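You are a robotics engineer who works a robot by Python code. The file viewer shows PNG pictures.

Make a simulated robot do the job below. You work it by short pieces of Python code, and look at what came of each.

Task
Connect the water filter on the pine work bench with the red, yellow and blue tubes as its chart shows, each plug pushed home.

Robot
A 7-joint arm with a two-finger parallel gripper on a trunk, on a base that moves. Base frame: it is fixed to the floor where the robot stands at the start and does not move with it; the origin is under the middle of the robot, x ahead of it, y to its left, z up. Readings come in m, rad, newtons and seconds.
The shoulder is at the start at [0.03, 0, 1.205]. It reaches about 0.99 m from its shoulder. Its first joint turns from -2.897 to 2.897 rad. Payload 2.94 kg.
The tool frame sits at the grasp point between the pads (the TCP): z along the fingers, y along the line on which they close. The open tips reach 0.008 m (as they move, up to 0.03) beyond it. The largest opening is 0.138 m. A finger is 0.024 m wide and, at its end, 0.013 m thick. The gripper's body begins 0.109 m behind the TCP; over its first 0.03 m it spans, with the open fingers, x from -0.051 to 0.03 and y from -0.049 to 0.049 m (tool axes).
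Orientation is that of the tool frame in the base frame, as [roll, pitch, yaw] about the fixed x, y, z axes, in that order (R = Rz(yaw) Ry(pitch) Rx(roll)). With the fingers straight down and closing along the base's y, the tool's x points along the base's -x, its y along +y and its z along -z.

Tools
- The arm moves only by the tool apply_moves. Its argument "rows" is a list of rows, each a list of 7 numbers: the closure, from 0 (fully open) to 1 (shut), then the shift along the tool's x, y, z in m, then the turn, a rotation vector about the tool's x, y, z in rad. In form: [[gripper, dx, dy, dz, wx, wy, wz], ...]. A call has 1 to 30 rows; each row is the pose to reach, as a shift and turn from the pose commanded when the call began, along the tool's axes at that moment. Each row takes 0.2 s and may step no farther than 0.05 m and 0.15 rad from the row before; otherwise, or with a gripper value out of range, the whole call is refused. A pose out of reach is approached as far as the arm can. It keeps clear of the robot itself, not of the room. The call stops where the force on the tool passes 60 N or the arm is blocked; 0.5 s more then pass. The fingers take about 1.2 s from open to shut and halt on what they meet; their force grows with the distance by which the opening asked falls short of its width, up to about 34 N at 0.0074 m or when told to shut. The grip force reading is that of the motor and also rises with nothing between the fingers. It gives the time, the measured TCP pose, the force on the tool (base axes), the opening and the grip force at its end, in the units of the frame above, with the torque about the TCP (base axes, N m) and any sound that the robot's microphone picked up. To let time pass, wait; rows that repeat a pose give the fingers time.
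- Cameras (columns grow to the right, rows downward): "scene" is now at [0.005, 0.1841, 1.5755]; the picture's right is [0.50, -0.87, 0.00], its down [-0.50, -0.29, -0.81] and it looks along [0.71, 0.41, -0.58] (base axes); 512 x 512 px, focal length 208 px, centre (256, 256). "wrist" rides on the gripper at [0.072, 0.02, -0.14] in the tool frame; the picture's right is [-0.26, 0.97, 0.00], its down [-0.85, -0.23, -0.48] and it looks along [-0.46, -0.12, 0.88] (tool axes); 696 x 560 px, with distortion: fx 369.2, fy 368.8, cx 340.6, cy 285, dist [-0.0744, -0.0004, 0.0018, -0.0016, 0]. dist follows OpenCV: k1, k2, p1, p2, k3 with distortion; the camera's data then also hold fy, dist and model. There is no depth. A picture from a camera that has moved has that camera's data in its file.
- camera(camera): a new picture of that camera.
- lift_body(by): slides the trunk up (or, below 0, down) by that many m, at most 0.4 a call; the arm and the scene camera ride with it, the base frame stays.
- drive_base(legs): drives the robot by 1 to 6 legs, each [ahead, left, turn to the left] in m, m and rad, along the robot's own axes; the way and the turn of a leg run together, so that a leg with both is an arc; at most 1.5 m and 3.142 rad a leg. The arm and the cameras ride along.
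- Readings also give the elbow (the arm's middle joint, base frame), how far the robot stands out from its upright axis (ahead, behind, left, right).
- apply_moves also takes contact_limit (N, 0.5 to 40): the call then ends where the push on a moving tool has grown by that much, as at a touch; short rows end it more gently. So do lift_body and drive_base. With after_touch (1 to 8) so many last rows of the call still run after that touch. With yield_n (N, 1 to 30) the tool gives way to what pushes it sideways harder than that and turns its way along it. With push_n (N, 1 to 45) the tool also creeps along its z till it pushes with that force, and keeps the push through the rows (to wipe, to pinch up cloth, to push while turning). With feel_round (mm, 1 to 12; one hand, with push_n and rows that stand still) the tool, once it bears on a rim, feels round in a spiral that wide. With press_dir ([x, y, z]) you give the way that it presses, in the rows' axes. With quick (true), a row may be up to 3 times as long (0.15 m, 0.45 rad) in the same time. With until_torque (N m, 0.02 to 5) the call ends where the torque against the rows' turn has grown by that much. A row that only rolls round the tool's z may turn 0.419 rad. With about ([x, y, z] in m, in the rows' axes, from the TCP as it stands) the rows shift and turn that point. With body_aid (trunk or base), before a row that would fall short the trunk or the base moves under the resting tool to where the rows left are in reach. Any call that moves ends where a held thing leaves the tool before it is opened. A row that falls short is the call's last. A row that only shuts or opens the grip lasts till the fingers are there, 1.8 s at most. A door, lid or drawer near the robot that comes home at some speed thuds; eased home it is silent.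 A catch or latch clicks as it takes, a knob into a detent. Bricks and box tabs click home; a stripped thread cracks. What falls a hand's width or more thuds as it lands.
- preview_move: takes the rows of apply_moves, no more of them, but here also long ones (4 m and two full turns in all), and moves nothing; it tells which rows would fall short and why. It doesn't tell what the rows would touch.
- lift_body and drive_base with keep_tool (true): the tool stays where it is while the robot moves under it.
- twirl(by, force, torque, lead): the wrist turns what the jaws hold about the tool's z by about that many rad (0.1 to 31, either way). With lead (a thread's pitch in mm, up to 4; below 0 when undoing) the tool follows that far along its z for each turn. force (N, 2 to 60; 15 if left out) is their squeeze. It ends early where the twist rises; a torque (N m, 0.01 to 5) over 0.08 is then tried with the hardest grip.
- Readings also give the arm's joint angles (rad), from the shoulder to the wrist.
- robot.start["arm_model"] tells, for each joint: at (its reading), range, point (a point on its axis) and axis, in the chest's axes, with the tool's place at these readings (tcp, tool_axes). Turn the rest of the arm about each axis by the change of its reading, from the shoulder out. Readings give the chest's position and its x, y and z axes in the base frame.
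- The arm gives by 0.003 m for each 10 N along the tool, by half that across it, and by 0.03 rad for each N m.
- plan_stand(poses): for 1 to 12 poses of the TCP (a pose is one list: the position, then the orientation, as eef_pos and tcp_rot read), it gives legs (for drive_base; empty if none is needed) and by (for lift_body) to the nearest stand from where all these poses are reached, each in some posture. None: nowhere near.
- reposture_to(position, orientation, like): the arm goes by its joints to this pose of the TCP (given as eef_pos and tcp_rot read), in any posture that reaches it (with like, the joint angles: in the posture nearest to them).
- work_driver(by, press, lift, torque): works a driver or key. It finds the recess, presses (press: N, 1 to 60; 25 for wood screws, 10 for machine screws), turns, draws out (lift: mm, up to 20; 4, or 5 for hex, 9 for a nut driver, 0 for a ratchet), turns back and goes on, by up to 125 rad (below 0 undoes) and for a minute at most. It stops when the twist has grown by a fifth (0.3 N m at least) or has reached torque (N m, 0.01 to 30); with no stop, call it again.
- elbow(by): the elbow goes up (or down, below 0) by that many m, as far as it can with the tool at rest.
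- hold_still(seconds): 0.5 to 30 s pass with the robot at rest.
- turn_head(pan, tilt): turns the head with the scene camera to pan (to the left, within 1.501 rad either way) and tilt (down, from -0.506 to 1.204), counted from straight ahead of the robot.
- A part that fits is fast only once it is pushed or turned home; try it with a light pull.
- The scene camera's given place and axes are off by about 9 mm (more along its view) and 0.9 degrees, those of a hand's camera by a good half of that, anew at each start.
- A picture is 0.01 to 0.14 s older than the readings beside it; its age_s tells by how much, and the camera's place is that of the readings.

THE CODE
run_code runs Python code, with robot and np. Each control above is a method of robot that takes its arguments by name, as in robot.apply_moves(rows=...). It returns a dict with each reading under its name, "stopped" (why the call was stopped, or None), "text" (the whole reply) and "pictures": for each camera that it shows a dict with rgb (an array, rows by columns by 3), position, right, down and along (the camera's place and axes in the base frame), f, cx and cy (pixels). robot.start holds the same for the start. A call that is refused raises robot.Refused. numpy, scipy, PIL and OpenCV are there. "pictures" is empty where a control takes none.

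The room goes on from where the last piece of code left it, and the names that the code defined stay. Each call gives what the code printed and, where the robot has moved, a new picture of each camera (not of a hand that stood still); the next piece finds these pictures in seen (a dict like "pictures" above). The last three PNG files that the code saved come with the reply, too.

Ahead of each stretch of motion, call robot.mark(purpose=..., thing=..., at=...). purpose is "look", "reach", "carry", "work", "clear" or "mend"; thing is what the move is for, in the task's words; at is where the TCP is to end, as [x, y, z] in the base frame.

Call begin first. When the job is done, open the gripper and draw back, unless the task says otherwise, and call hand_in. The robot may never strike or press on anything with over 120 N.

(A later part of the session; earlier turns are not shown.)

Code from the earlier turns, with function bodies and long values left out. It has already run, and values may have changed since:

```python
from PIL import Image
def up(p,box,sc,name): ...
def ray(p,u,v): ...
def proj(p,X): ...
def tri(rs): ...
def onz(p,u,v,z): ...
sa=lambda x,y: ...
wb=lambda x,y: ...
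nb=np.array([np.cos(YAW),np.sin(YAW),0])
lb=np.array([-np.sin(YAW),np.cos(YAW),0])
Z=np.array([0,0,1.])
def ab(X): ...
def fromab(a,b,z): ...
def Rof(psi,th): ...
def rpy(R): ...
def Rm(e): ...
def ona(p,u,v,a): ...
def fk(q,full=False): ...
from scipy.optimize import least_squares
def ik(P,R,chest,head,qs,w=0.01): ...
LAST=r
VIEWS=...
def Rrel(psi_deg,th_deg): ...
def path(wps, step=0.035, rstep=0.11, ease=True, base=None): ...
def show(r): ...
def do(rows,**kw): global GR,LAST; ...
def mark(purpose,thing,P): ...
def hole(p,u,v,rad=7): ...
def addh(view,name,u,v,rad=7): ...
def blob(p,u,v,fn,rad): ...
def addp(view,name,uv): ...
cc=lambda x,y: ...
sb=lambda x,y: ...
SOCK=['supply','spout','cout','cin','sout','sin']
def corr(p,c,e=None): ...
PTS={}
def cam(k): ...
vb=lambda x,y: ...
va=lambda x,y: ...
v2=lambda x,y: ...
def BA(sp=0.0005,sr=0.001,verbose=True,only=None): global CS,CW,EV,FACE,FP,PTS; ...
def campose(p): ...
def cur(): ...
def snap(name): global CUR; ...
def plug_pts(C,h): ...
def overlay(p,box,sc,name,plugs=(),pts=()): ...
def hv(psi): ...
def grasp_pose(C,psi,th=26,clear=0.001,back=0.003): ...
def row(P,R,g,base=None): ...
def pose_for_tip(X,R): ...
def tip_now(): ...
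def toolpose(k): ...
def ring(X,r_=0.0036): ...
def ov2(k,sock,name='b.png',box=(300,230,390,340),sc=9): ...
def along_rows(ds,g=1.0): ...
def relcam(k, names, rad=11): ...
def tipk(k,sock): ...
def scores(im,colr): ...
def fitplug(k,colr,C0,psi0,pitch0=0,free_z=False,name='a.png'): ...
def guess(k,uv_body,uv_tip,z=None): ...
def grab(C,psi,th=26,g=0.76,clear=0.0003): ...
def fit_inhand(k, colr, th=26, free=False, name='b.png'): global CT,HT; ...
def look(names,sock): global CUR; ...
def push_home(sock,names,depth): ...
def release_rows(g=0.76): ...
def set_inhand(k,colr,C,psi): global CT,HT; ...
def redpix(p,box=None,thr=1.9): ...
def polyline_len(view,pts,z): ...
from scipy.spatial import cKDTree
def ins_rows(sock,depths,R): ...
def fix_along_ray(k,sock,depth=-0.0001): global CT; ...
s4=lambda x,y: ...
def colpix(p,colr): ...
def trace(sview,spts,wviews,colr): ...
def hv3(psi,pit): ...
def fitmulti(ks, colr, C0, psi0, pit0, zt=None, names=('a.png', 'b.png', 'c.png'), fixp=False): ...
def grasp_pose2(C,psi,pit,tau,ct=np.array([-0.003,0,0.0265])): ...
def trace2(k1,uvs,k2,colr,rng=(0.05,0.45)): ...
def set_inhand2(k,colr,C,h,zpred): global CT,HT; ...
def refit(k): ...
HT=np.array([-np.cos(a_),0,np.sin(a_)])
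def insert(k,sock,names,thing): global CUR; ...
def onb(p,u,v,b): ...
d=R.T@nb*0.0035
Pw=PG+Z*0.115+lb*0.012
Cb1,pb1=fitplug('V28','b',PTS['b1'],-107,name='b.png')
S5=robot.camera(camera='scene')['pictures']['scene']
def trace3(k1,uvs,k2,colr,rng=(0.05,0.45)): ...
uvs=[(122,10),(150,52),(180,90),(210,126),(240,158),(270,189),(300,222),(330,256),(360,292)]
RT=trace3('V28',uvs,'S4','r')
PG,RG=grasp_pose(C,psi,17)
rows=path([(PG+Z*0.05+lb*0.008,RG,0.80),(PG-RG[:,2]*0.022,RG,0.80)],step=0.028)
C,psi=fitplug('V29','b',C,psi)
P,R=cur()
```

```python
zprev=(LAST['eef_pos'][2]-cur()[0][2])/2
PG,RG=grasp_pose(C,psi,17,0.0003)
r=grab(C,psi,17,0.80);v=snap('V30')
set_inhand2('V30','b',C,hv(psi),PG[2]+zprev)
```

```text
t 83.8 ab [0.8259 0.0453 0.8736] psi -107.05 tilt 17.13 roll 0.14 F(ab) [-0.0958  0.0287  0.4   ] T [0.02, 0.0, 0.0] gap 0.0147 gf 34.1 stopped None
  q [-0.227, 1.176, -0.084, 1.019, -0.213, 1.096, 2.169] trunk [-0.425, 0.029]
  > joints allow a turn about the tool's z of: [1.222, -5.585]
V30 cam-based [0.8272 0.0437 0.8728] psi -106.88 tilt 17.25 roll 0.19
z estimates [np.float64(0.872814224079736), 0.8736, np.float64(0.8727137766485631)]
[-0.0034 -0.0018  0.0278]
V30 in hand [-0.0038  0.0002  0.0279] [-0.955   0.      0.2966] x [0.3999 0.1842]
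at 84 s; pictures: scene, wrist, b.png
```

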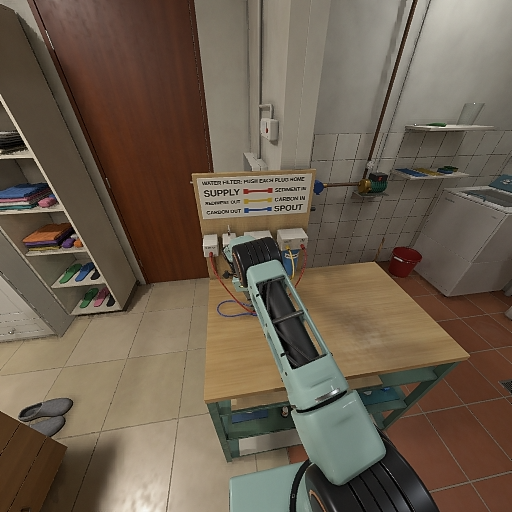

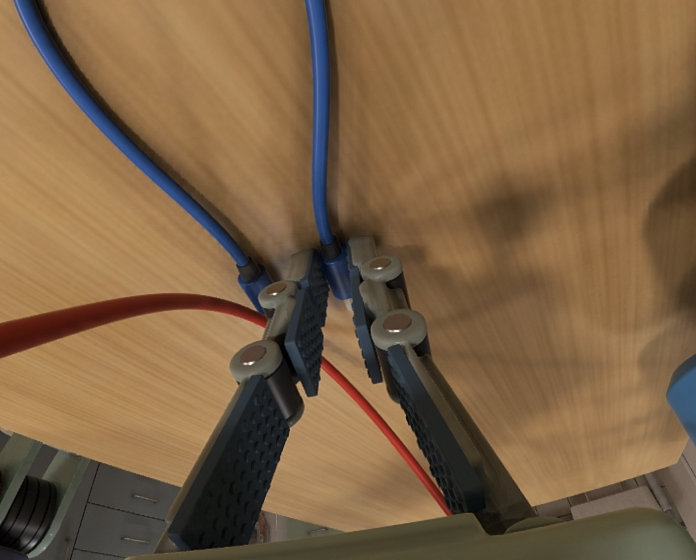

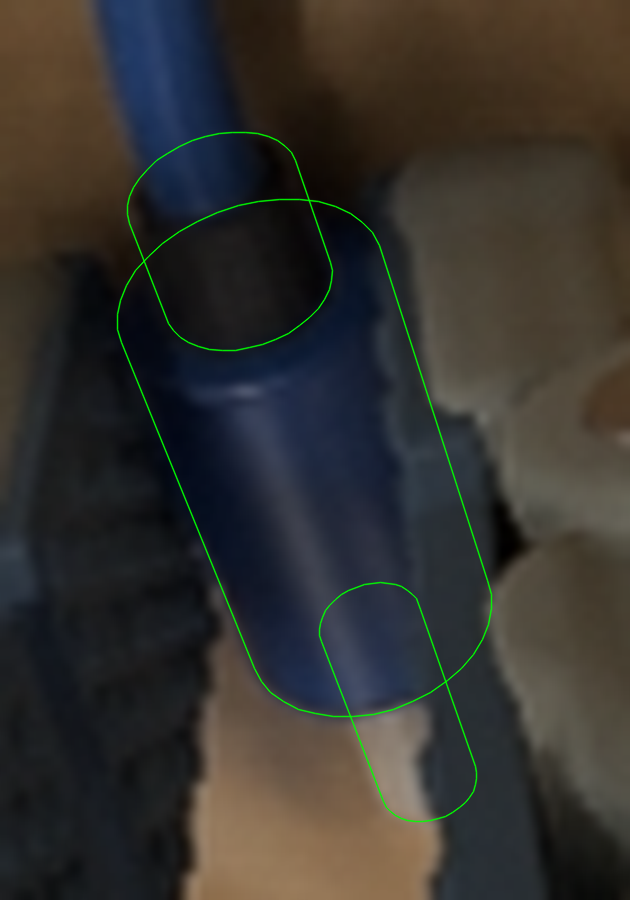

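```python
TH=np.degrees(np.arcsin(HT[2]));RI=Rrel(0,TH)
Pp=pose_for_tip(PTS['spout']-nb*0.011+lb*0.001,RI);print(ab(Pp),TH)
wps=[(fromab(0.835,0.045,0.93),Rrel(-103,TH),1.0),(fromab(0.858,0.06,1.02),Rrel(-80,TH),1.0),(fromab(0.868,0.10,1.085),Rrel(-35,TH),1.0),(fromab(0.88,0.127,1.095),Rrel(-6,TH),1.0),(Pp,RI,1.0)]
rows=path(wps,step=0.028,rstep=0.12)
print(len(rows),robot.preview_move(rows=rows)['text'])
mark('carry','blue tube plug to SPOUT',Pp)
r=do(rows);v=snap('V31')
print({n:proj(cam('V31'),PTS[n])[0] for n in SOCK})
relcam('V31',['cout'],12);tipk('V31','spout');ov2('V31','spout')
```

```text
[0.9013 0.1304 1.095 ] 17.251475305895287
19 every row is in reach
t 88.2 ab [0.8989 0.1316 1.0952] psi -0.30 tilt 17.19 roll 0.31 F(ab) [-0.3448 -0.1054  0.4   ] T [0.0, -0.02, -0.01] gap 0.0147 gf 33.5 stopped None
  q [-0.012, 0.817, 0.375, 1.103, -0.407, 0.988, 0.422] trunk [-0.425, 0.029]
  > joints allow a turn about the tool's z of: [3.142, -3.665]
V31 cam-based [0.8985 0.1316 1.0954] psi -0.25 tilt 17.25 roll 0.25
{'supply': array([497.6024, 287.7863]), 'spout': array([353.9539, 321.8648]), 'cout': array([206.7355, 355.7915]), 'cin': array([113.2447, 376.8618]), 'sout': array([ 11.5521, 399.1207]), 'sin': array([-49.7539, 412.0458])}
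V31 cout off [-2.3143  1.1249] 10.7
V31 tip-socket [-13.5047   3.38    -0.2414]
at 88 s; pictures: scene, wrist, b.png
```

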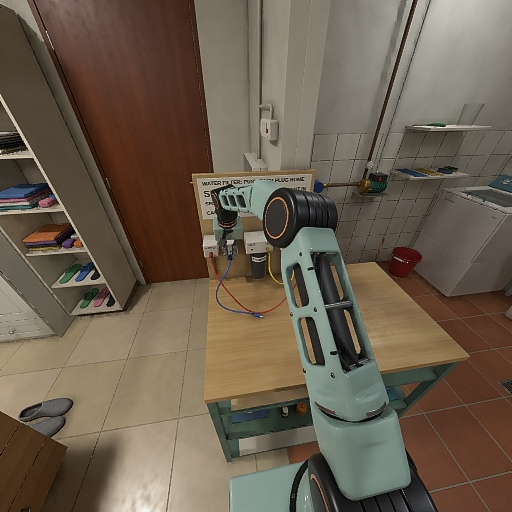

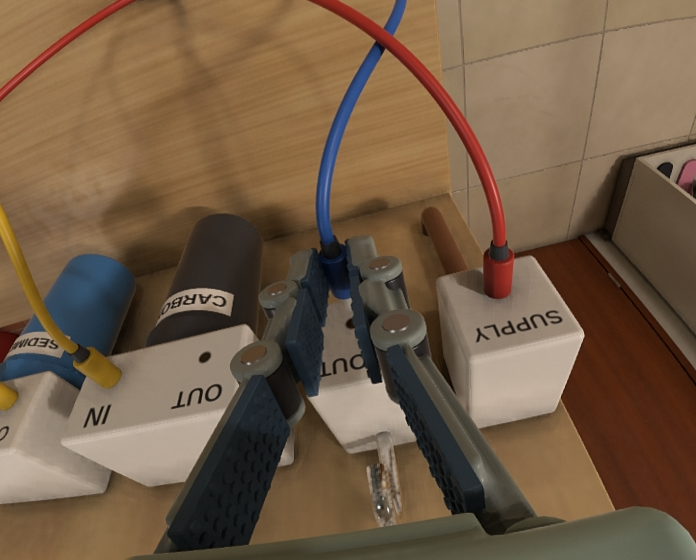

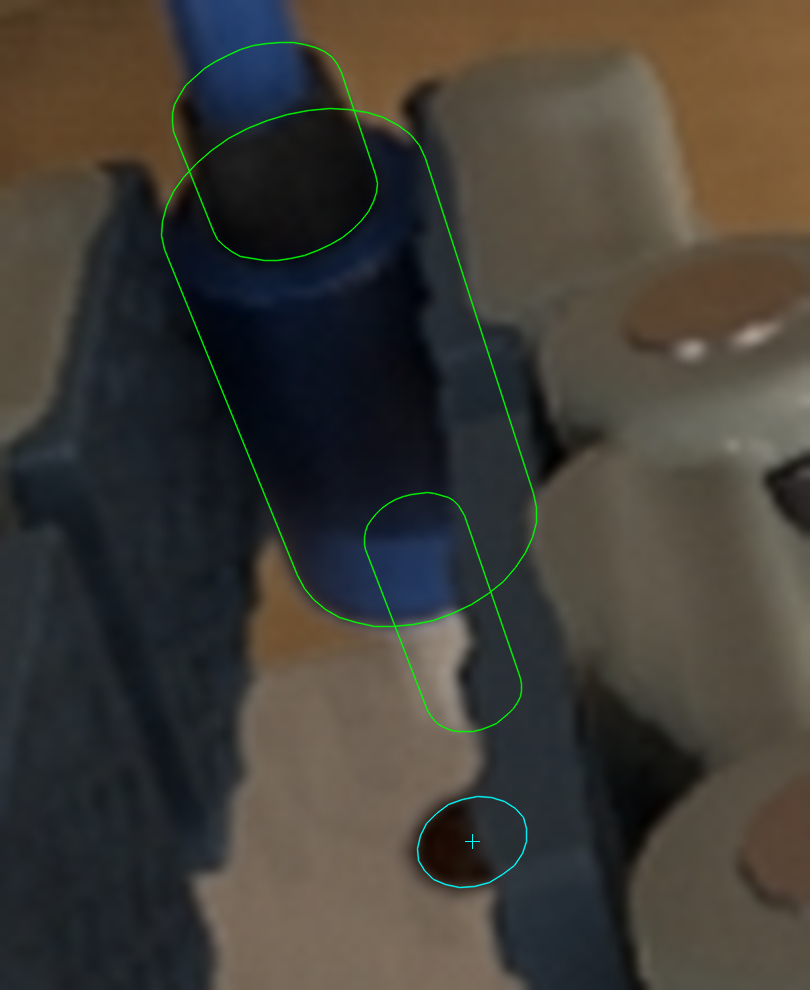

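```python
addp('V31','spout',(300+470/9-.5,230+843.5/9-.5));refit('V31');tipk('V31','spout')
ok=insert('V31','spout',['cout'],'blue tube plug into SPOUT')
S6=robot.camera(camera='scene')['pictures']['scene'];VIEWS['S6']=dict(S6)
up(S6,(195,235,295,335),9,'a.png')
```

```text
V31 tip-socket [-13.7222   3.5209  -0.1695]
t 90.3 ab [0.9186 0.129  1.0967] psi 0.16 tilt 16.90 roll -0.25 F(ab) [-2.8256 -0.7183  0.2   ] T [-0.03, 0.04, -0.01] gap 0.0147 gf 34.1 stopped None
  q [-0.028, 0.887, 0.372, 0.967, -0.408, 1.058, 0.382] trunk [-0.425, 0.029]
  > joints allow a turn about the tool's z of: [2.967, -3.665]
V111 cam-based [0.917  0.1293 1.0956] psi 0.18 tilt 16.90 roll -0.26
V111 cout off [-1.802  -1.3328] 11.0
V111 tip-socket [5.4151 0.6039 0.7899]
t 91.8 ab [0.9272 0.1276 1.0967] psi 0.28 tilt 16.21 roll -0.25 F(ab) [-15.0475  -1.4365   0.1   ] T [-0.12, 0.34, -0.02] gap 0.0147 gf 34.2 stopped None
  q [-0.042, 0.944, 0.37, 0.857, -0.405, 1.121, 0.354] trunk [-0.425, 0.029]
  > joints allow a turn about the tool's z of: [2.967, -3.491]
  > heard: snap
V112 cam-based [0.9268 0.1292 1.0969] psi 0.14 tilt 16.13 roll -0.30
V112 cout off [-2.0642  0.5755] 11.1
V112 tip-socket [14.3296  0.6648  0.7681]
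t 93.2 ab [0.9269 0.1274 1.0954] psi 0.28 tilt 17.59 roll -0.03 F(ab) [ 8.1703  1.8293 -2.2   ] T [0.08, -0.12, 0.05] gap 0.0147 gf 34.1 stopped None
  q [-0.03, 0.899, 0.367, 0.946, -0.408, 1.051, 0.374] trunk [-0.425, 0.029]
  > mean force: [6.75, 3.55, -2.22]
  > joints allow a turn about the tool's z of: [2.967, -3.665]
V113 cam-based [0.9273 0.1283 1.0948] psi 0.45 tilt 17.58 roll -0.16
V113 cout off [-1.0702  0.725 ] 11.3
V113 tip-socket [15.234  -0.3585 -0.3863]
at 93 s; pictures: scene, wrist, b.png, a.png
```

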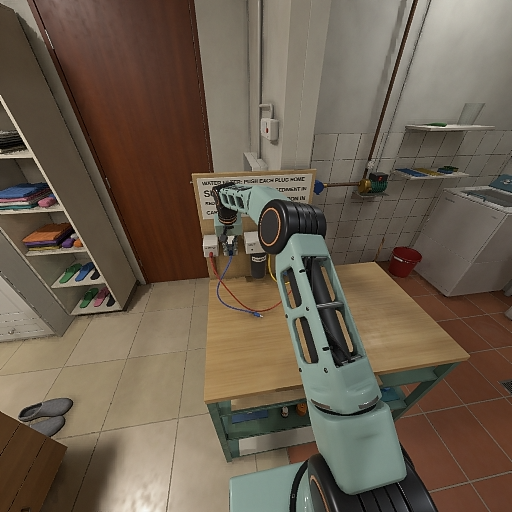

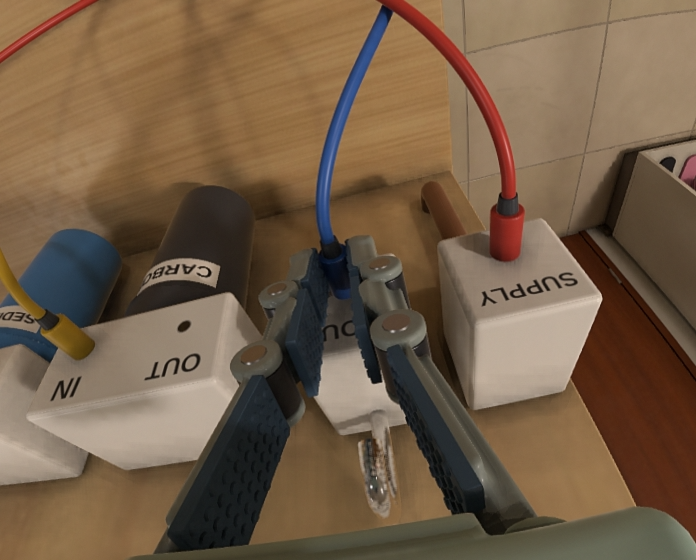

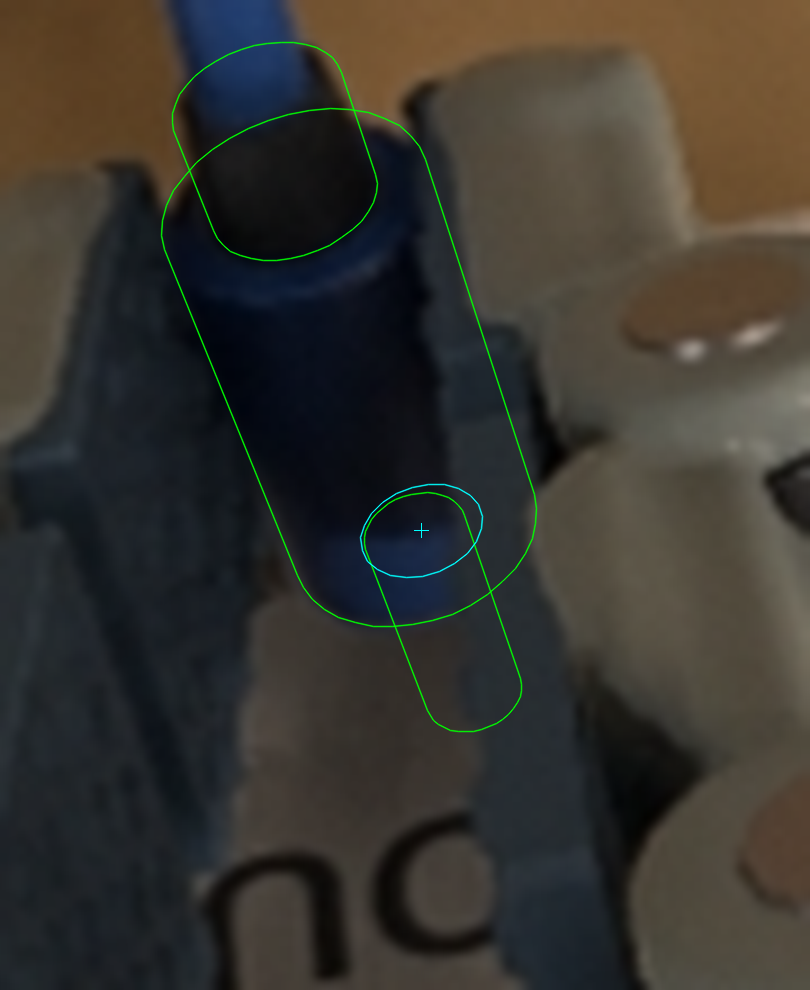

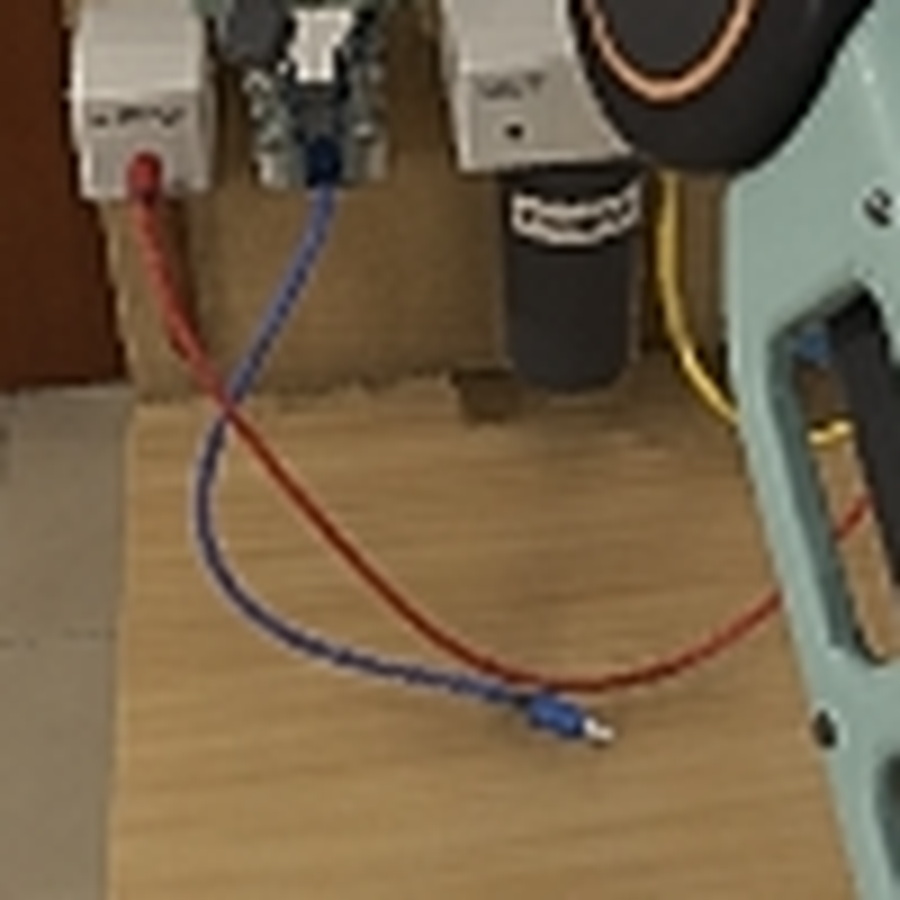

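```python
P,R=cur();mark('clear','blue tube plug in SPOUT',P-R[:,2]*0.04)
d=R.T@nb*0.004
r=do([[0.76,*map(float,d),0,0,0],[0.76,*map(float,d+[0,0,-0.012]),0,0,0],[0.76,*map(float,d+[0.004,0,-0.04]),0,0,0]]);v=snap('V32')
Pw=fromab(0.80,0.055,1.02)
rows=path([(fromab(0.86,0.105,1.135),Rrel(-25,16),0.77),(fromab(0.812,0.062,1.09),Rrel(-85,14),0.79),(Pw,Rrel(-112,13),0.80)],step=0.035,rstep=0.125)
print(ab(Pw),len(rows),robot.preview_move(rows=rows)['text'])
mark('reach','other plug of the blue tube',Pw)
r=do(rows);v=snap('V33')
S7=robot.camera(camera='scene')['pictures']['scene'];VIEWS['S7']=dict(S7)
up(S7,(195,235,295,335),9,'a.png');Image.fromarray(VIEWS['V32']['rgb']).save('b.png')
```

```text
t 94.3 ab [0.9126 0.128  1.1329] psi -0.21 tilt 17.19 roll 0.03 F(ab) [ 0.2107 -0.6896  0.    ] T [0.0, 0.0, 0.02] gap 0.0326 gf 0.1 stopped None
  q [-0.028, 0.836, 0.372, 0.953, -0.387, 1.114, 0.375] trunk [-0.425, 0.029]
  > joints allow a turn about the tool's z of: [2.967, -3.491]
V32 cam-based [0.9116 0.1281 1.1327] psi -0.21 tilt 17.09 roll -0.00
[0.8   0.055 1.02 ] 17 every row is in reach
t 98.2 ab [0.8008 0.0538 1.0196] psi -111.74 tilt 13.41 roll 0.20 F(ab) [ 0.5076 -0.0479 -1.    ] T [0.04, 0.03, 0.03] gap 0.0284 gf 0.0 stopped None
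  q [-0.202, 0.862, -0.044, 1.182, -0.18, 1.223, 2.196] trunk [-0.425, 0.029]
  > joints allow a turn about the tool's z of: [1.396, -5.585]
V33 cam-based [0.8018 0.0523 1.0183] psi -111.66 tilt 13.39 roll 0.19
at 98 s; pictures: scene, wrist, a.png, b.png
```

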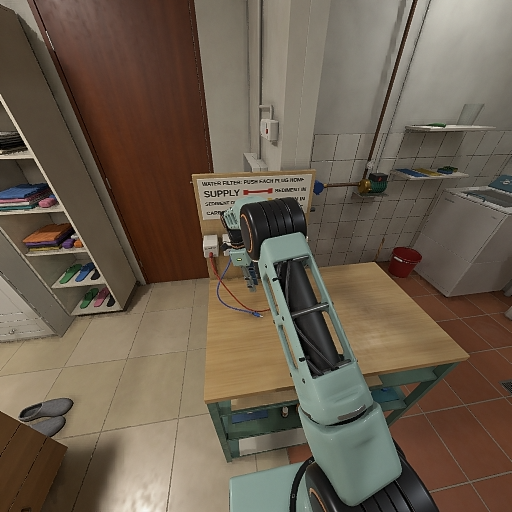

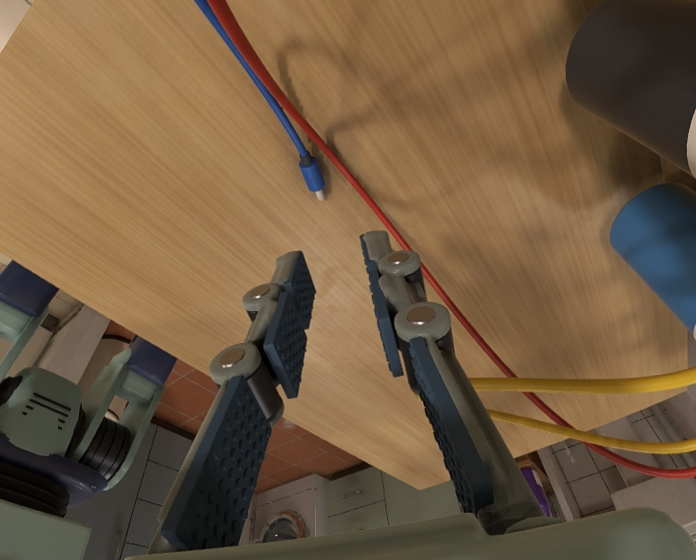

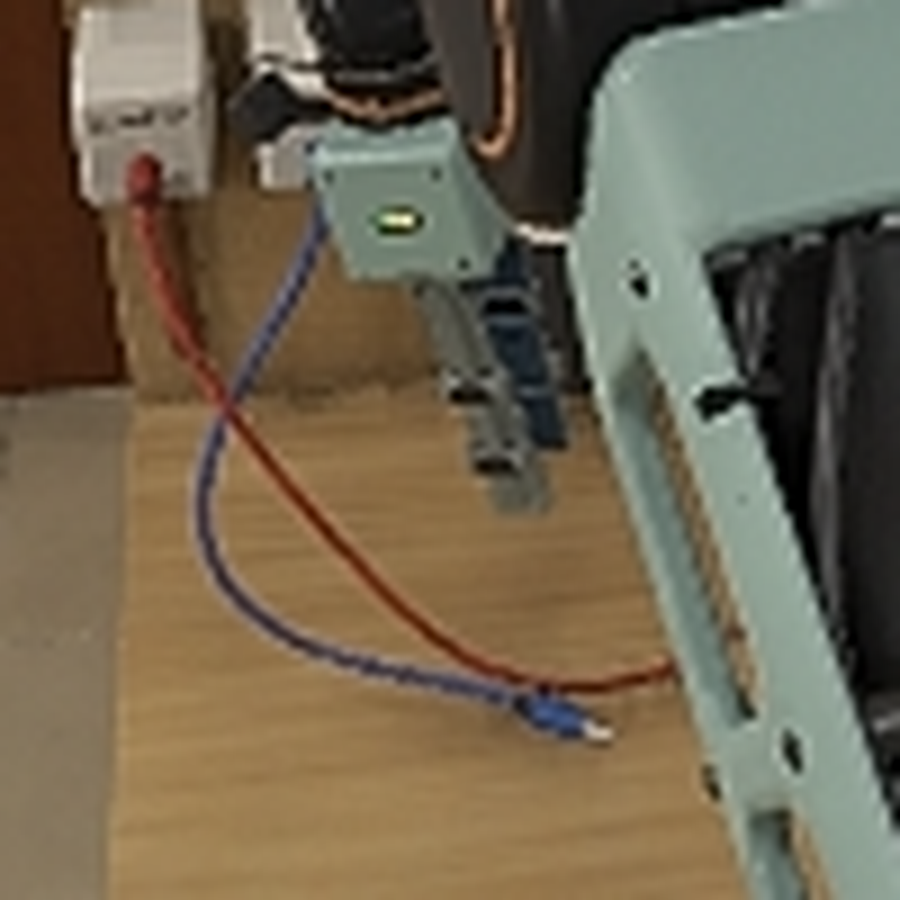

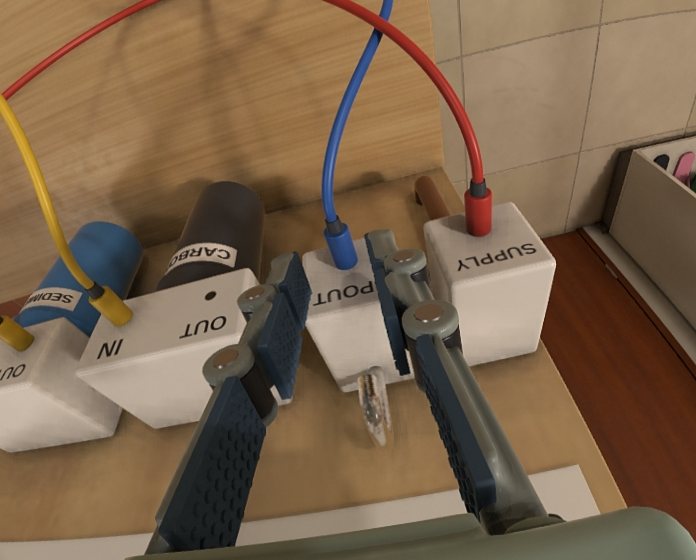

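```python
C,psi,pit=fitmulti(['V33'],'b',*guess('V33',(313,174),(322,199)),-3,zt=0.840,names=('a.png',))
s7=lambda x,y:(195+x/9-.5,235+y/9-.5)
print(ab(onz(cam('S7'),*s7(556,716),C[2])))
from scipy.interpolate import CubicSpline
def fitcurve(init,obs,L,fix0,fix1):
    init=np.array([fromab(*p) for p in init]);n=len(init);t=np.linspace(0,1,n);tt=np.linspace(0,1,400)
    def f(x):
        X=CubicSpline(t,x.reshape(-1,3))(tt);res=[]
        for k,uv,sg in obs:
            c=cam(k);ok=((X-c['position'])@c['along'])/np.linalg.norm(X-c['position'],axis=1)>0.55
            q=proj(c,X[ok]);A=q[:-1];B=q[1:];uv=np.array(uv,float)
            s_=np.clip(((uv[:,None]-A)*(B-A)).sum(2)/((B-A)**2).sum(1),0,1)
            res.append(np.linalg.norm(uv[:,None]-A-s_[...,None]*(B-A),axis=2).min(1)/sg)
        P=x.reshape(-1,3);seg=np.linalg.norm(np.diff(P,axis=0),axis=1)
        res+=[(seg-L/(n-1))/0.002,np.diff(P,3,axis=0).ravel()/0.008,(P[0]-fix0)/0.001,(P[-1]-fix1)/0.001,np.minimum(P[:,2]-0.8435,0)/0.001]
        return np.concatenate(res)
    r=least_squares(f,init.ravel(),x_scale=0.01,loss='soft_l1',max_nfev=60);print('cost',r.cost)
    return CubicSpline(t,r.x.reshape(-1,3))(tt)
def rowcent(k,colr,rows_,u0,u1):
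    sb_,_=scores(VIEWS[k]['rgb'],colr);out=[]
    for v_,a,b in zip(rows_,np.broadcast_to(u0,len(rows_)),np.broadcast_to(u1,len(rows_))):
        w=(sb_[v_,a:b]>0.6)*1.
        if w.sum()>1: out.append((a+(w*np.arange(b-a)).sum()/w.sum(),v_))
    return out
robs=[('S6',[s7(*p) for p in[(150,240),(180,335),(230,410),(300,495),(370,580),(440,642),(510,677),(580,687),(650,678),(710,650),(770,605),(850,520)]],0.4),
('V33',rowcent('V33','r',range(5,245,20),190,430)+rowcent('V33','r',[320,340,360],455,520)+[(560,422),(600,449),(640,466),(680,471)],1),
('V32',rowcent('V32','r',range(10,180,20),340,500)+[(20,83),(60,50),(100,24),(140,4)],1)]
RC=fitcurve([(0.918,0.212,1.069),(0.86,0.2,1.03),(0.83,0.168,0.985),(0.81,0.135,0.935),(0.795,0.08,0.885),(0.785,0.01,0.86),(0.795,-0.06,0.875),(0.81,-0.115,0.925),(0.83,-0.15,0.98),(0.86,-0.18,1.03),(0.918,-0.189,1.069)],robs,0.715,fromab(0.918,0.212,1.069),fromab(0.918,-0.189,1.069))
print(np.array([ab(X) for X in RC[10:260:10]]))
bobs=[('S7',[s7(*p) for p in[(318,230),(280,310),(240,385),(208,470),(205,530),(230,590),(280,635),(350,662),(430,680),(490,694)]],0.4),
('V33',rowcent('V33','b',range(20,150,20),190,330),1),('V32',rowcent('V32','b',[5,45,70,100,130,160,190],310,400),1)]
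BC=fitcurve([(0.918,0.129,1.069),(0.875,0.14,1.04),(0.855,0.165,1.0),(0.84,0.19,0.95),(0.82,0.19,0.9),(0.8,0.16,0.865),(0.79,0.11,0.85),(0.785,0.06,0.848)],bobs,0.35,fromab(0.918,0.129,1.069),C-hv3(psi,pit)*0.02)
print(np.array([ab(X) for X in BC[::25]]))
```

```text
['V33'] C [0.7802 0.0415 0.8504] psi -112.3 pitch -15.4 shift [] f -4309.6279296875
[0.7775 0.0421 0.8504]
cost 33.68468727492039
[[ 0.9006  0.2099  1.0601]
 [ 0.8857  0.2068  1.0502]
 [ 0.8728  0.2019  1.0391]
 [ 0.8617  0.1956  1.0272]
 [ 0.8523  0.188   1.0145]
 [ 0.8443  0.1796  1.0011]
 [ 0.8375  0.1706  0.9873]
 [ 0.8315  0.1613  0.9731]
 [ 0.8263  0.1519  0.9586]
 [ 0.8217  0.1425  0.9441]
 [ 0.8176  0.1328  0.9294]
 [ 0.8139  0.1228  0.9147]
 [ 0.8105  0.1123  0.9   ]
 [ 0.8074  0.101   0.8859]
 [ 0.8049  0.0888  0.873 ]
 [ 0.8029  0.0752  0.8618]
 [ 0.8016  0.0601  0.8529]
 [ 0.8008  0.0439  0.8465]
 [ 0.8004  0.027   0.8428]
 [ 0.8003  0.0096  0.842 ]
 [ 0.8003 -0.0076  0.8442]
 [ 0.8006 -0.0245  0.8491]
 [ 0.8014 -0.0408  0.8564]
 [ 0.8029 -0.056   0.8656]
 [ 0.8052 -0.07    0.8764]]
Traceback (most recent call last):
  File "code57", line 33, in <module>
    BC=fitcurve([(0.918,0.129,1.069),(0.875,0.14,1.04),(0.855,0.165,1.0),(0.84,0.19,0.95),(0.82,0.19,0.9),(0.8,0.16,0.865),(0.79,0.11,0.85),(0.785,0.06,0.848)],bobs,0.35,fromab(0.918,0.129,1.069),C-hv3(psi,pit)*0.02)
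  File "code57", line 18, in fitcurve
    r=least_squares(f,init.ravel(),x_scale=0.01,loss='soft_l1',max_nfev=60);print('cost',r.cost)
  File "code57", line 14, in f
    res.append(np.linalg.norm(uv[:,None]-A-s_[...,None]*(B-A),axis=2).min(1)/sg)
               ~~~~~~~~~~~~~~~~~~~~~~~~~~~~~~~~~~~~~~~~~~~~~~~~~~~~~~~~~~^^^
ValueError: zero-size array to reduction operation minimum which has no identity
at 98 s; pictures: a.png
```

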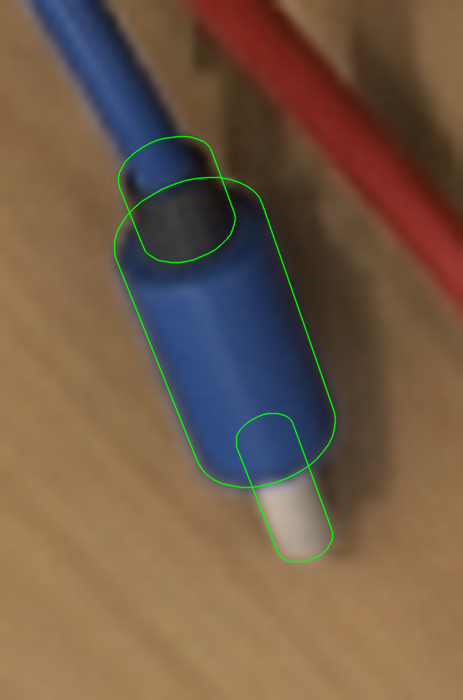

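```python
bobs=[('S7',[s7(*p) for p in[(318,230),(280,310),(240,385),(208,470),(205,530),(230,590),(280,635),(350,662),(430,680),(490,694)]],0.4),
('V33',rowcent('V33','b',range(20,150,20),190,330),1),('V32',rowcent('V32','b',[5,45,70,100,130,160,190],310,400),1)]
print([len(o[1]) for o in bobs])
try:
    BC=fitcurve([(0.918,0.129,1.069),(0.875,0.14,1.04),(0.855,0.165,1.0),(0.84,0.19,0.95),(0.82,0.19,0.9),(0.8,0.16,0.865),(0.79,0.11,0.85),(0.785,0.06,0.848)],[bobs[0],bobs[2]],0.35,fromab(0.918,0.129,1.069),C-hv3(psi,pit)*0.02)
    print(np.array([ab(X) for X in BC[::25]]))
except Exception as ex: print(ex)
yobs=[('S6',[s7(*p) for p in[(668,190),(667,260),(680,340),(710,397),(735,418),(825,436)]],0.4),
('V33',[(480,384),(540,385),(600,386),(650,383),(690,377),(500,415),(550,428),(600,440),(650,448),(690,447)],1.5),
('V27',rowcent('V27','y',range(5,170,30),480,540)+rowcent('V27','y',range(5,210,30),260,340),1)]
YC=fitcurve([(0.918,-0.031,1.069),(0.875,-0.028,1.05),(0.84,-0.03,1.01),(0.815,-0.05,0.97),(0.81,-0.095,0.97),(0.84,-0.12,1.01),(0.875,-0.123,1.05),(0.918,-0.12,1.069)],yobs,0.35,fromab(0.918,-0.031,1.069),fromab(0.918,-0.12,1.069))
print(np.array([ab(X) for X in YC[::33]]))
CT0=np.array([-0.0035,0,0.0215])
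PG,RG=grasp_pose2(C,psi,pit,3,CT0);print('PG',ab(PG))
print('red in tool',np.array([RG.T@(X-PG) for X in RC[140:240:10]]))
print('yellow in tool',np.array([RG.T@(X-PG) for X in YC[66:270:33]]))
```

```text
[10, 7, 7]
cost 9.717758657018761
[[0.9177 0.1283 1.069 ]
 [0.8966 0.1328 1.0611]
 [0.8796 0.1424 1.0508]
 [0.8658 0.155  1.0383]
 [0.8544 0.1686 1.0238]
 [0.8444 0.1808 1.0075]
 [0.8352 0.1902 0.9894]
 [0.8267 0.1954 0.9697]
 [0.8187 0.1953 0.9489]
 [0.8116 0.1895 0.9288]
 [0.8059 0.1776 0.9113]
 [0.8016 0.1614 0.8967]
 [0.7984 0.1427 0.8846]
 [0.796  0.1227 0.8748]
 [0.7937 0.1019 0.8668]
 [0.791  0.0804 0.8605]]
cost 38.42671334591115
[[ 0.9178 -0.0311  1.0703]
 [ 0.8895 -0.0277  1.0655]
 [ 0.8612 -0.0215  1.0561]
 [ 0.8363 -0.0189  1.0414]
 [ 0.8183 -0.0258  1.0212]
 [ 0.808  -0.0446  1.0006]
 [ 0.8042 -0.0728  0.9889]
 [ 0.808  -0.0994  0.9909]
 [ 0.8204 -0.1144  1.0064]
 [ 0.8391 -0.1208  1.0271]
 [ 0.862  -0.1229  1.0461]
 [ 0.8877 -0.1224  1.0611]
 [ 0.9152 -0.1209  1.0701]]
PG [0.782  0.0458 0.8717]
red in tool [[ 0.06    0.0026 -0.0174]
 [ 0.0483  0.0049 -0.0039]
 [ 0.0356  0.0082  0.008 ]
 [ 0.0217  0.0127  0.0176]
 [ 0.0068  0.0181  0.0248]
 [-0.0089  0.0242  0.0294]
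 [-0.0249  0.0306  0.031 ]
 [-0.0409  0.0372  0.0296]
 [-0.0567  0.0439  0.0256]
 [-0.0718  0.0508  0.0191]]
yellow in tool [[-0.0418  0.0988 -0.1825]
 [-0.048   0.0748 -0.1675]
 [-0.0602  0.0608 -0.1466]
 [-0.0804  0.0584 -0.1249]
 [-0.1072  0.0656 -0.1118]
 [-0.1305  0.0792 -0.1125]
 [-0.1404  0.0964 -0.1276]]
at 98 s; pictures: none, as the robot has not moved
```

```python
CT0=np.array([-0.005,0,0.0195])
PG,RG=grasp_pose2(C,psi,pit,3,CT0)
PE=PG+hv(psi)*0.029-RG[:,1]*0.002
rows=path([(PG+Z*0.085+hv(psi)*0.012-RG[:,1]*0.002,Rrel(psi,5),0.82),(PE+Z*0.022,RG,0.835)],step=0.028)
mark('reach','other plug of the blue tube',PG)
r=do(rows);v=snap('V34')
C,psi,pit=fitmulti(['V34','V33'],'b',C,psi,pit,zt=0.840)
P,R=cur();print(R.T@(C-P))
up(VIEWS['V34'],(250,140,430,320),5,'c.png')
```

```text
t 99.9 ab [0.7682 0.0232 0.8933] psi -112.59 tilt 2.86 roll -0.09 F(ab) [0.2203 0.0383 0.    ] T [0.03, -0.02, 0.02] gap 0.0239 gf 0.1 stopped None
  q [-0.04, 0.904, 0.031, 1.496, -0.101, 0.768, 2.1] trunk [-0.425, 0.029]
  > joints allow a turn about the tool's z of: [1.571, -5.76]
V34 cam-based [0.7697 0.0216 0.893 ] psi -112.51 tilt 2.93 roll -0.12
['V34', 'V33'] C [0.7794 0.0389 0.8503] psi -112.3 pitch -15.0 shift [-1.1861 -2.8008] f -15865.547757450047
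[0.0218 0.0024 0.0416]
at 100 s; pictures: scene, wrist, a.png, b.png, c.png
```

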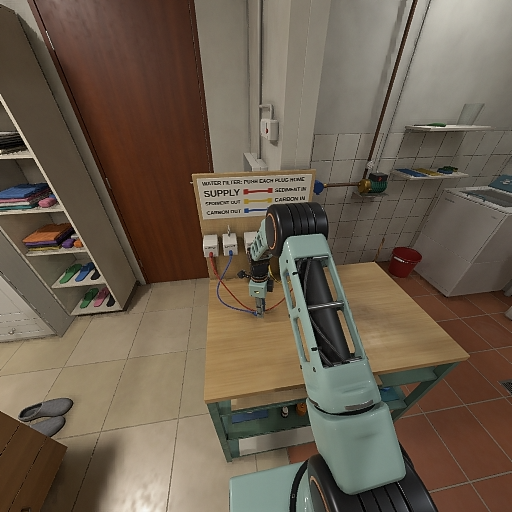

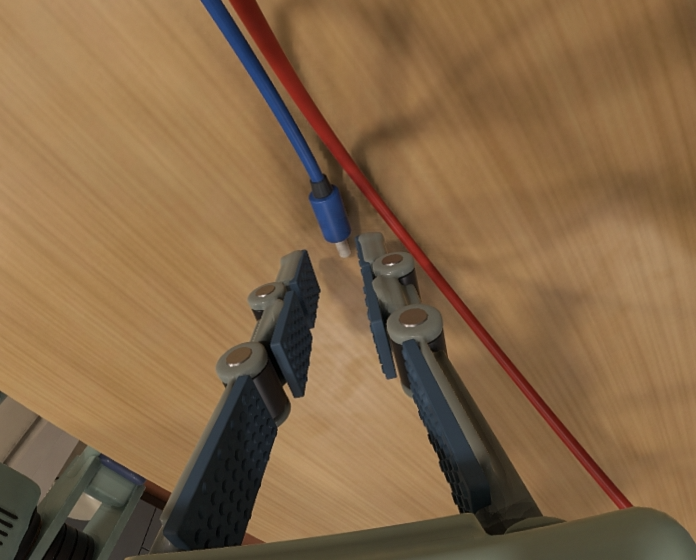

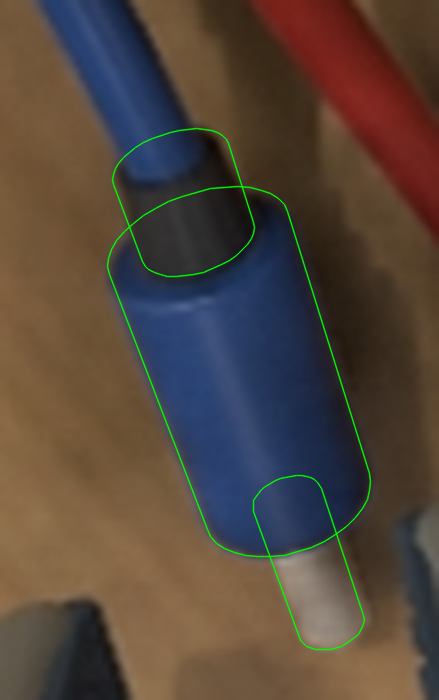

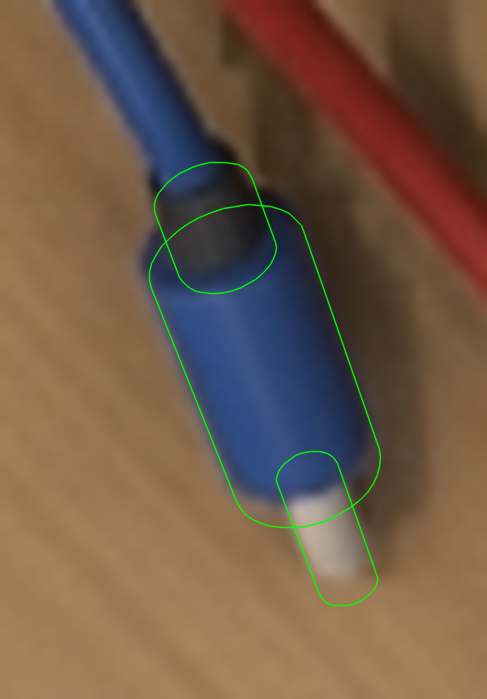

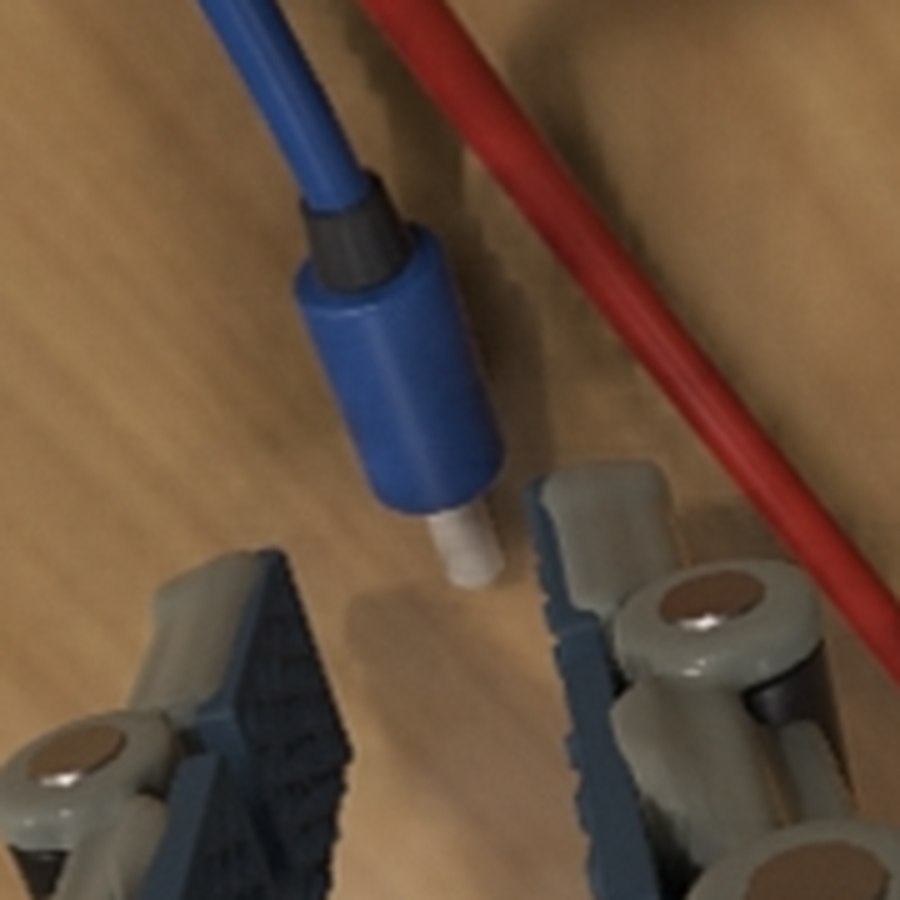

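```python
zprev=(LAST['eef_pos'][2]-cur()[0][2])/2
PG,RG=grasp_pose2(C,psi,pit,3,CT0);h=hv(psi);yv=RG[:,1];g=0.835
rows=[row(PG+h*0.028-yv*0.0015+Z*0.010,RG,g),row(PG+h*0.027-yv*0.0015+Z*0.001,RG,g),row(PG+h*0.019-yv*0.001,RG,g),row(PG+h*0.009,RG,g),row(PG,RG,g)]
r=do(rows,contact_limit=6);v=snap('V35')
up(VIEWS['V35'],(270,180,420,340),6,'c.png')
C2,psi2,pit2=fitmulti(['V35'],'b',C,psi,pit,zt=0.840)
P,R=cur();print(R.T@(C2-P))
```

```text
t 102.3 ab [0.7798 0.0454 0.869 ] psi -112.24 tilt 2.86 roll 0.21 F(ab) [0.1245 0.067  0.    ] T [-0.03, -0.01, -0.02] gap 0.0239 gf 0.0 stopped None
  q [-0.086, 0.976, 0.023, 1.431, -0.093, 0.759, 2.128] trunk [-0.425, 0.029]
  > joints allow a turn about the tool's z of: [1.571, -5.76]
V35 cam-based [0.7822 0.0444 0.8693] psi -112.11 tilt 2.76 roll 0.20
['V35'] C [0.7807 0.0396 0.8504] psi -112.2 pitch -15.7 shift [] f -11243.228515625
[-0.0041  0.0003  0.019 ]
at 103 s; pictures: scene, wrist, c.png, a.png
```

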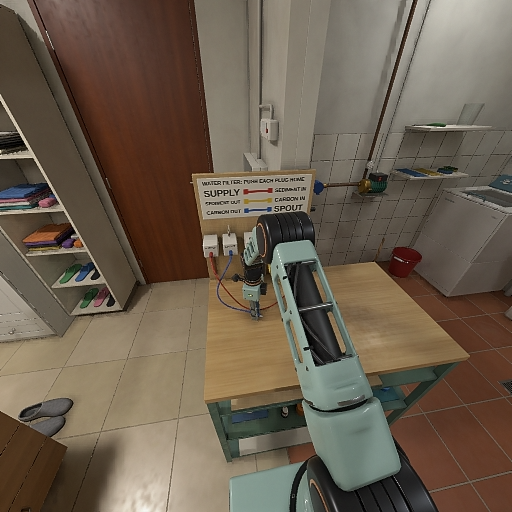

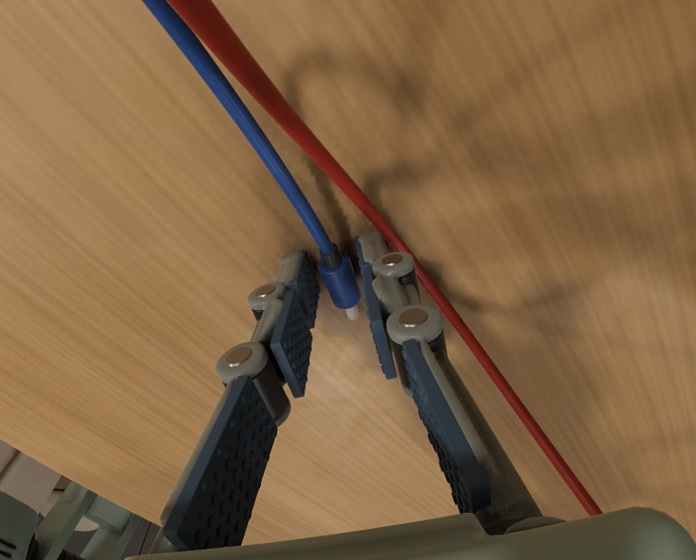

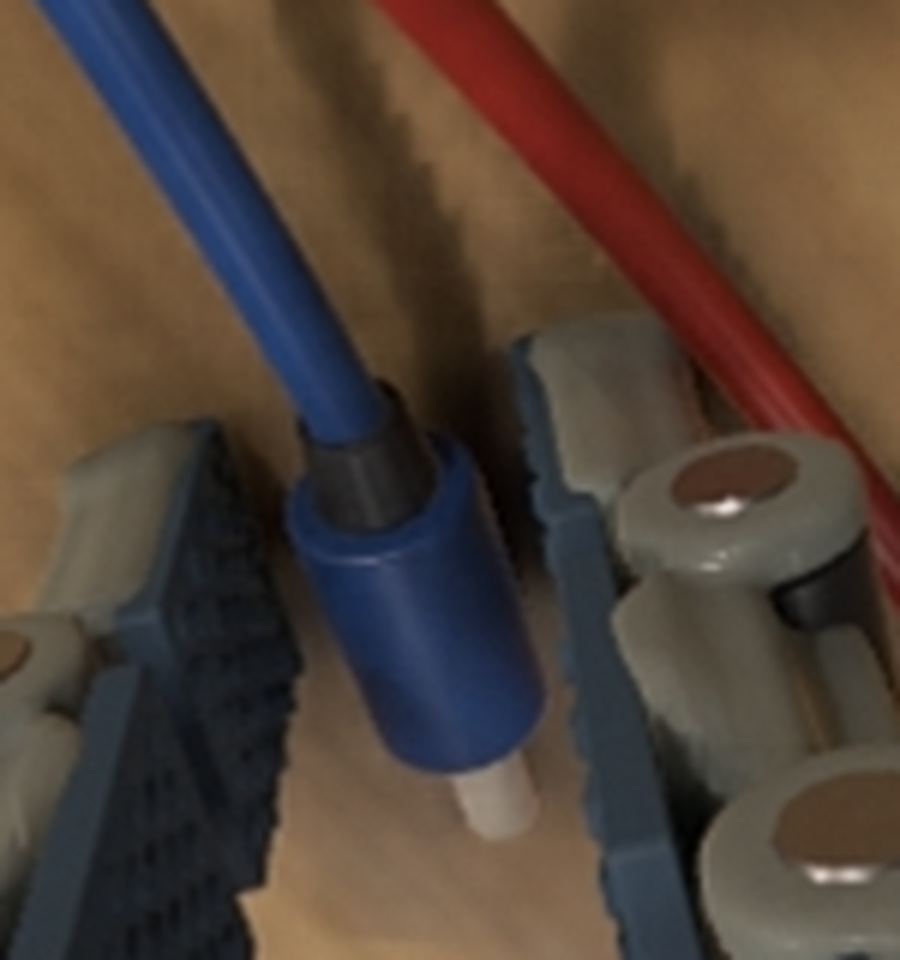

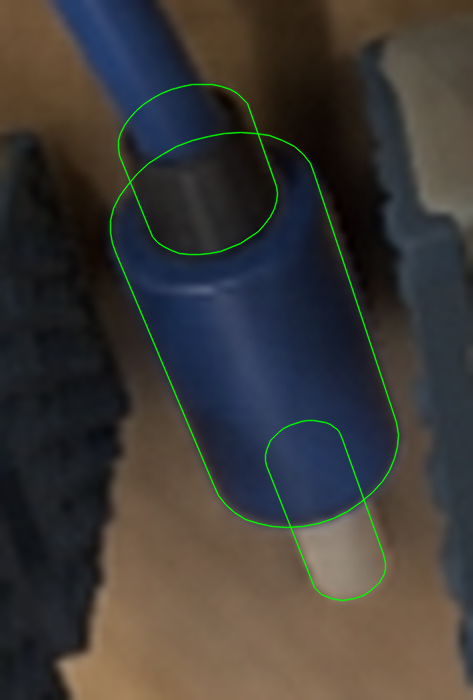

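```python
C,psi,pit=C2,psi2,-15.4
zp_=(cur()[0][2]+LAST['eef_pos'][2]+PG[2]+zprev)/3
r=do([[0.88,0.001,0.0002,0,0,0,0],[1.0,0.001,0.0002,0,0,0,0]]);v=snap('V36')
set_inhand2('V36','b',C,hv3(psi,pit),zp_)
```

```text
t 103.2 ab [0.7816 0.0464 0.8696] psi -112.35 tilt 2.81 roll 0.26 F(ab) [-0.2107  0.6896 -0.6   ] T [-0.01, -0.02, 0.04] gap 0.0148 gf 33.5 stopped None
  q [-0.086, 0.977, 0.023, 1.424, -0.093, 0.761, 2.128] trunk [-0.425, 0.029]
  > joints allow a turn about the tool's z of: [1.571, -5.76]
V36 cam-based [0.7825 0.0454 0.8689] psi -112.11 tilt 2.75 roll 0.19
z estimates [np.float64(0.8688615901176189), 0.8696, np.float64(0.8693163676723868)]
[-0.0051  0.0005  0.0191]
V36 in hand [-0.005   0.0002  0.0191] [-0.9502  0.      0.3115] x [-0.066   0.2425]
at 103 s; pictures: scene, wrist, b.png
```

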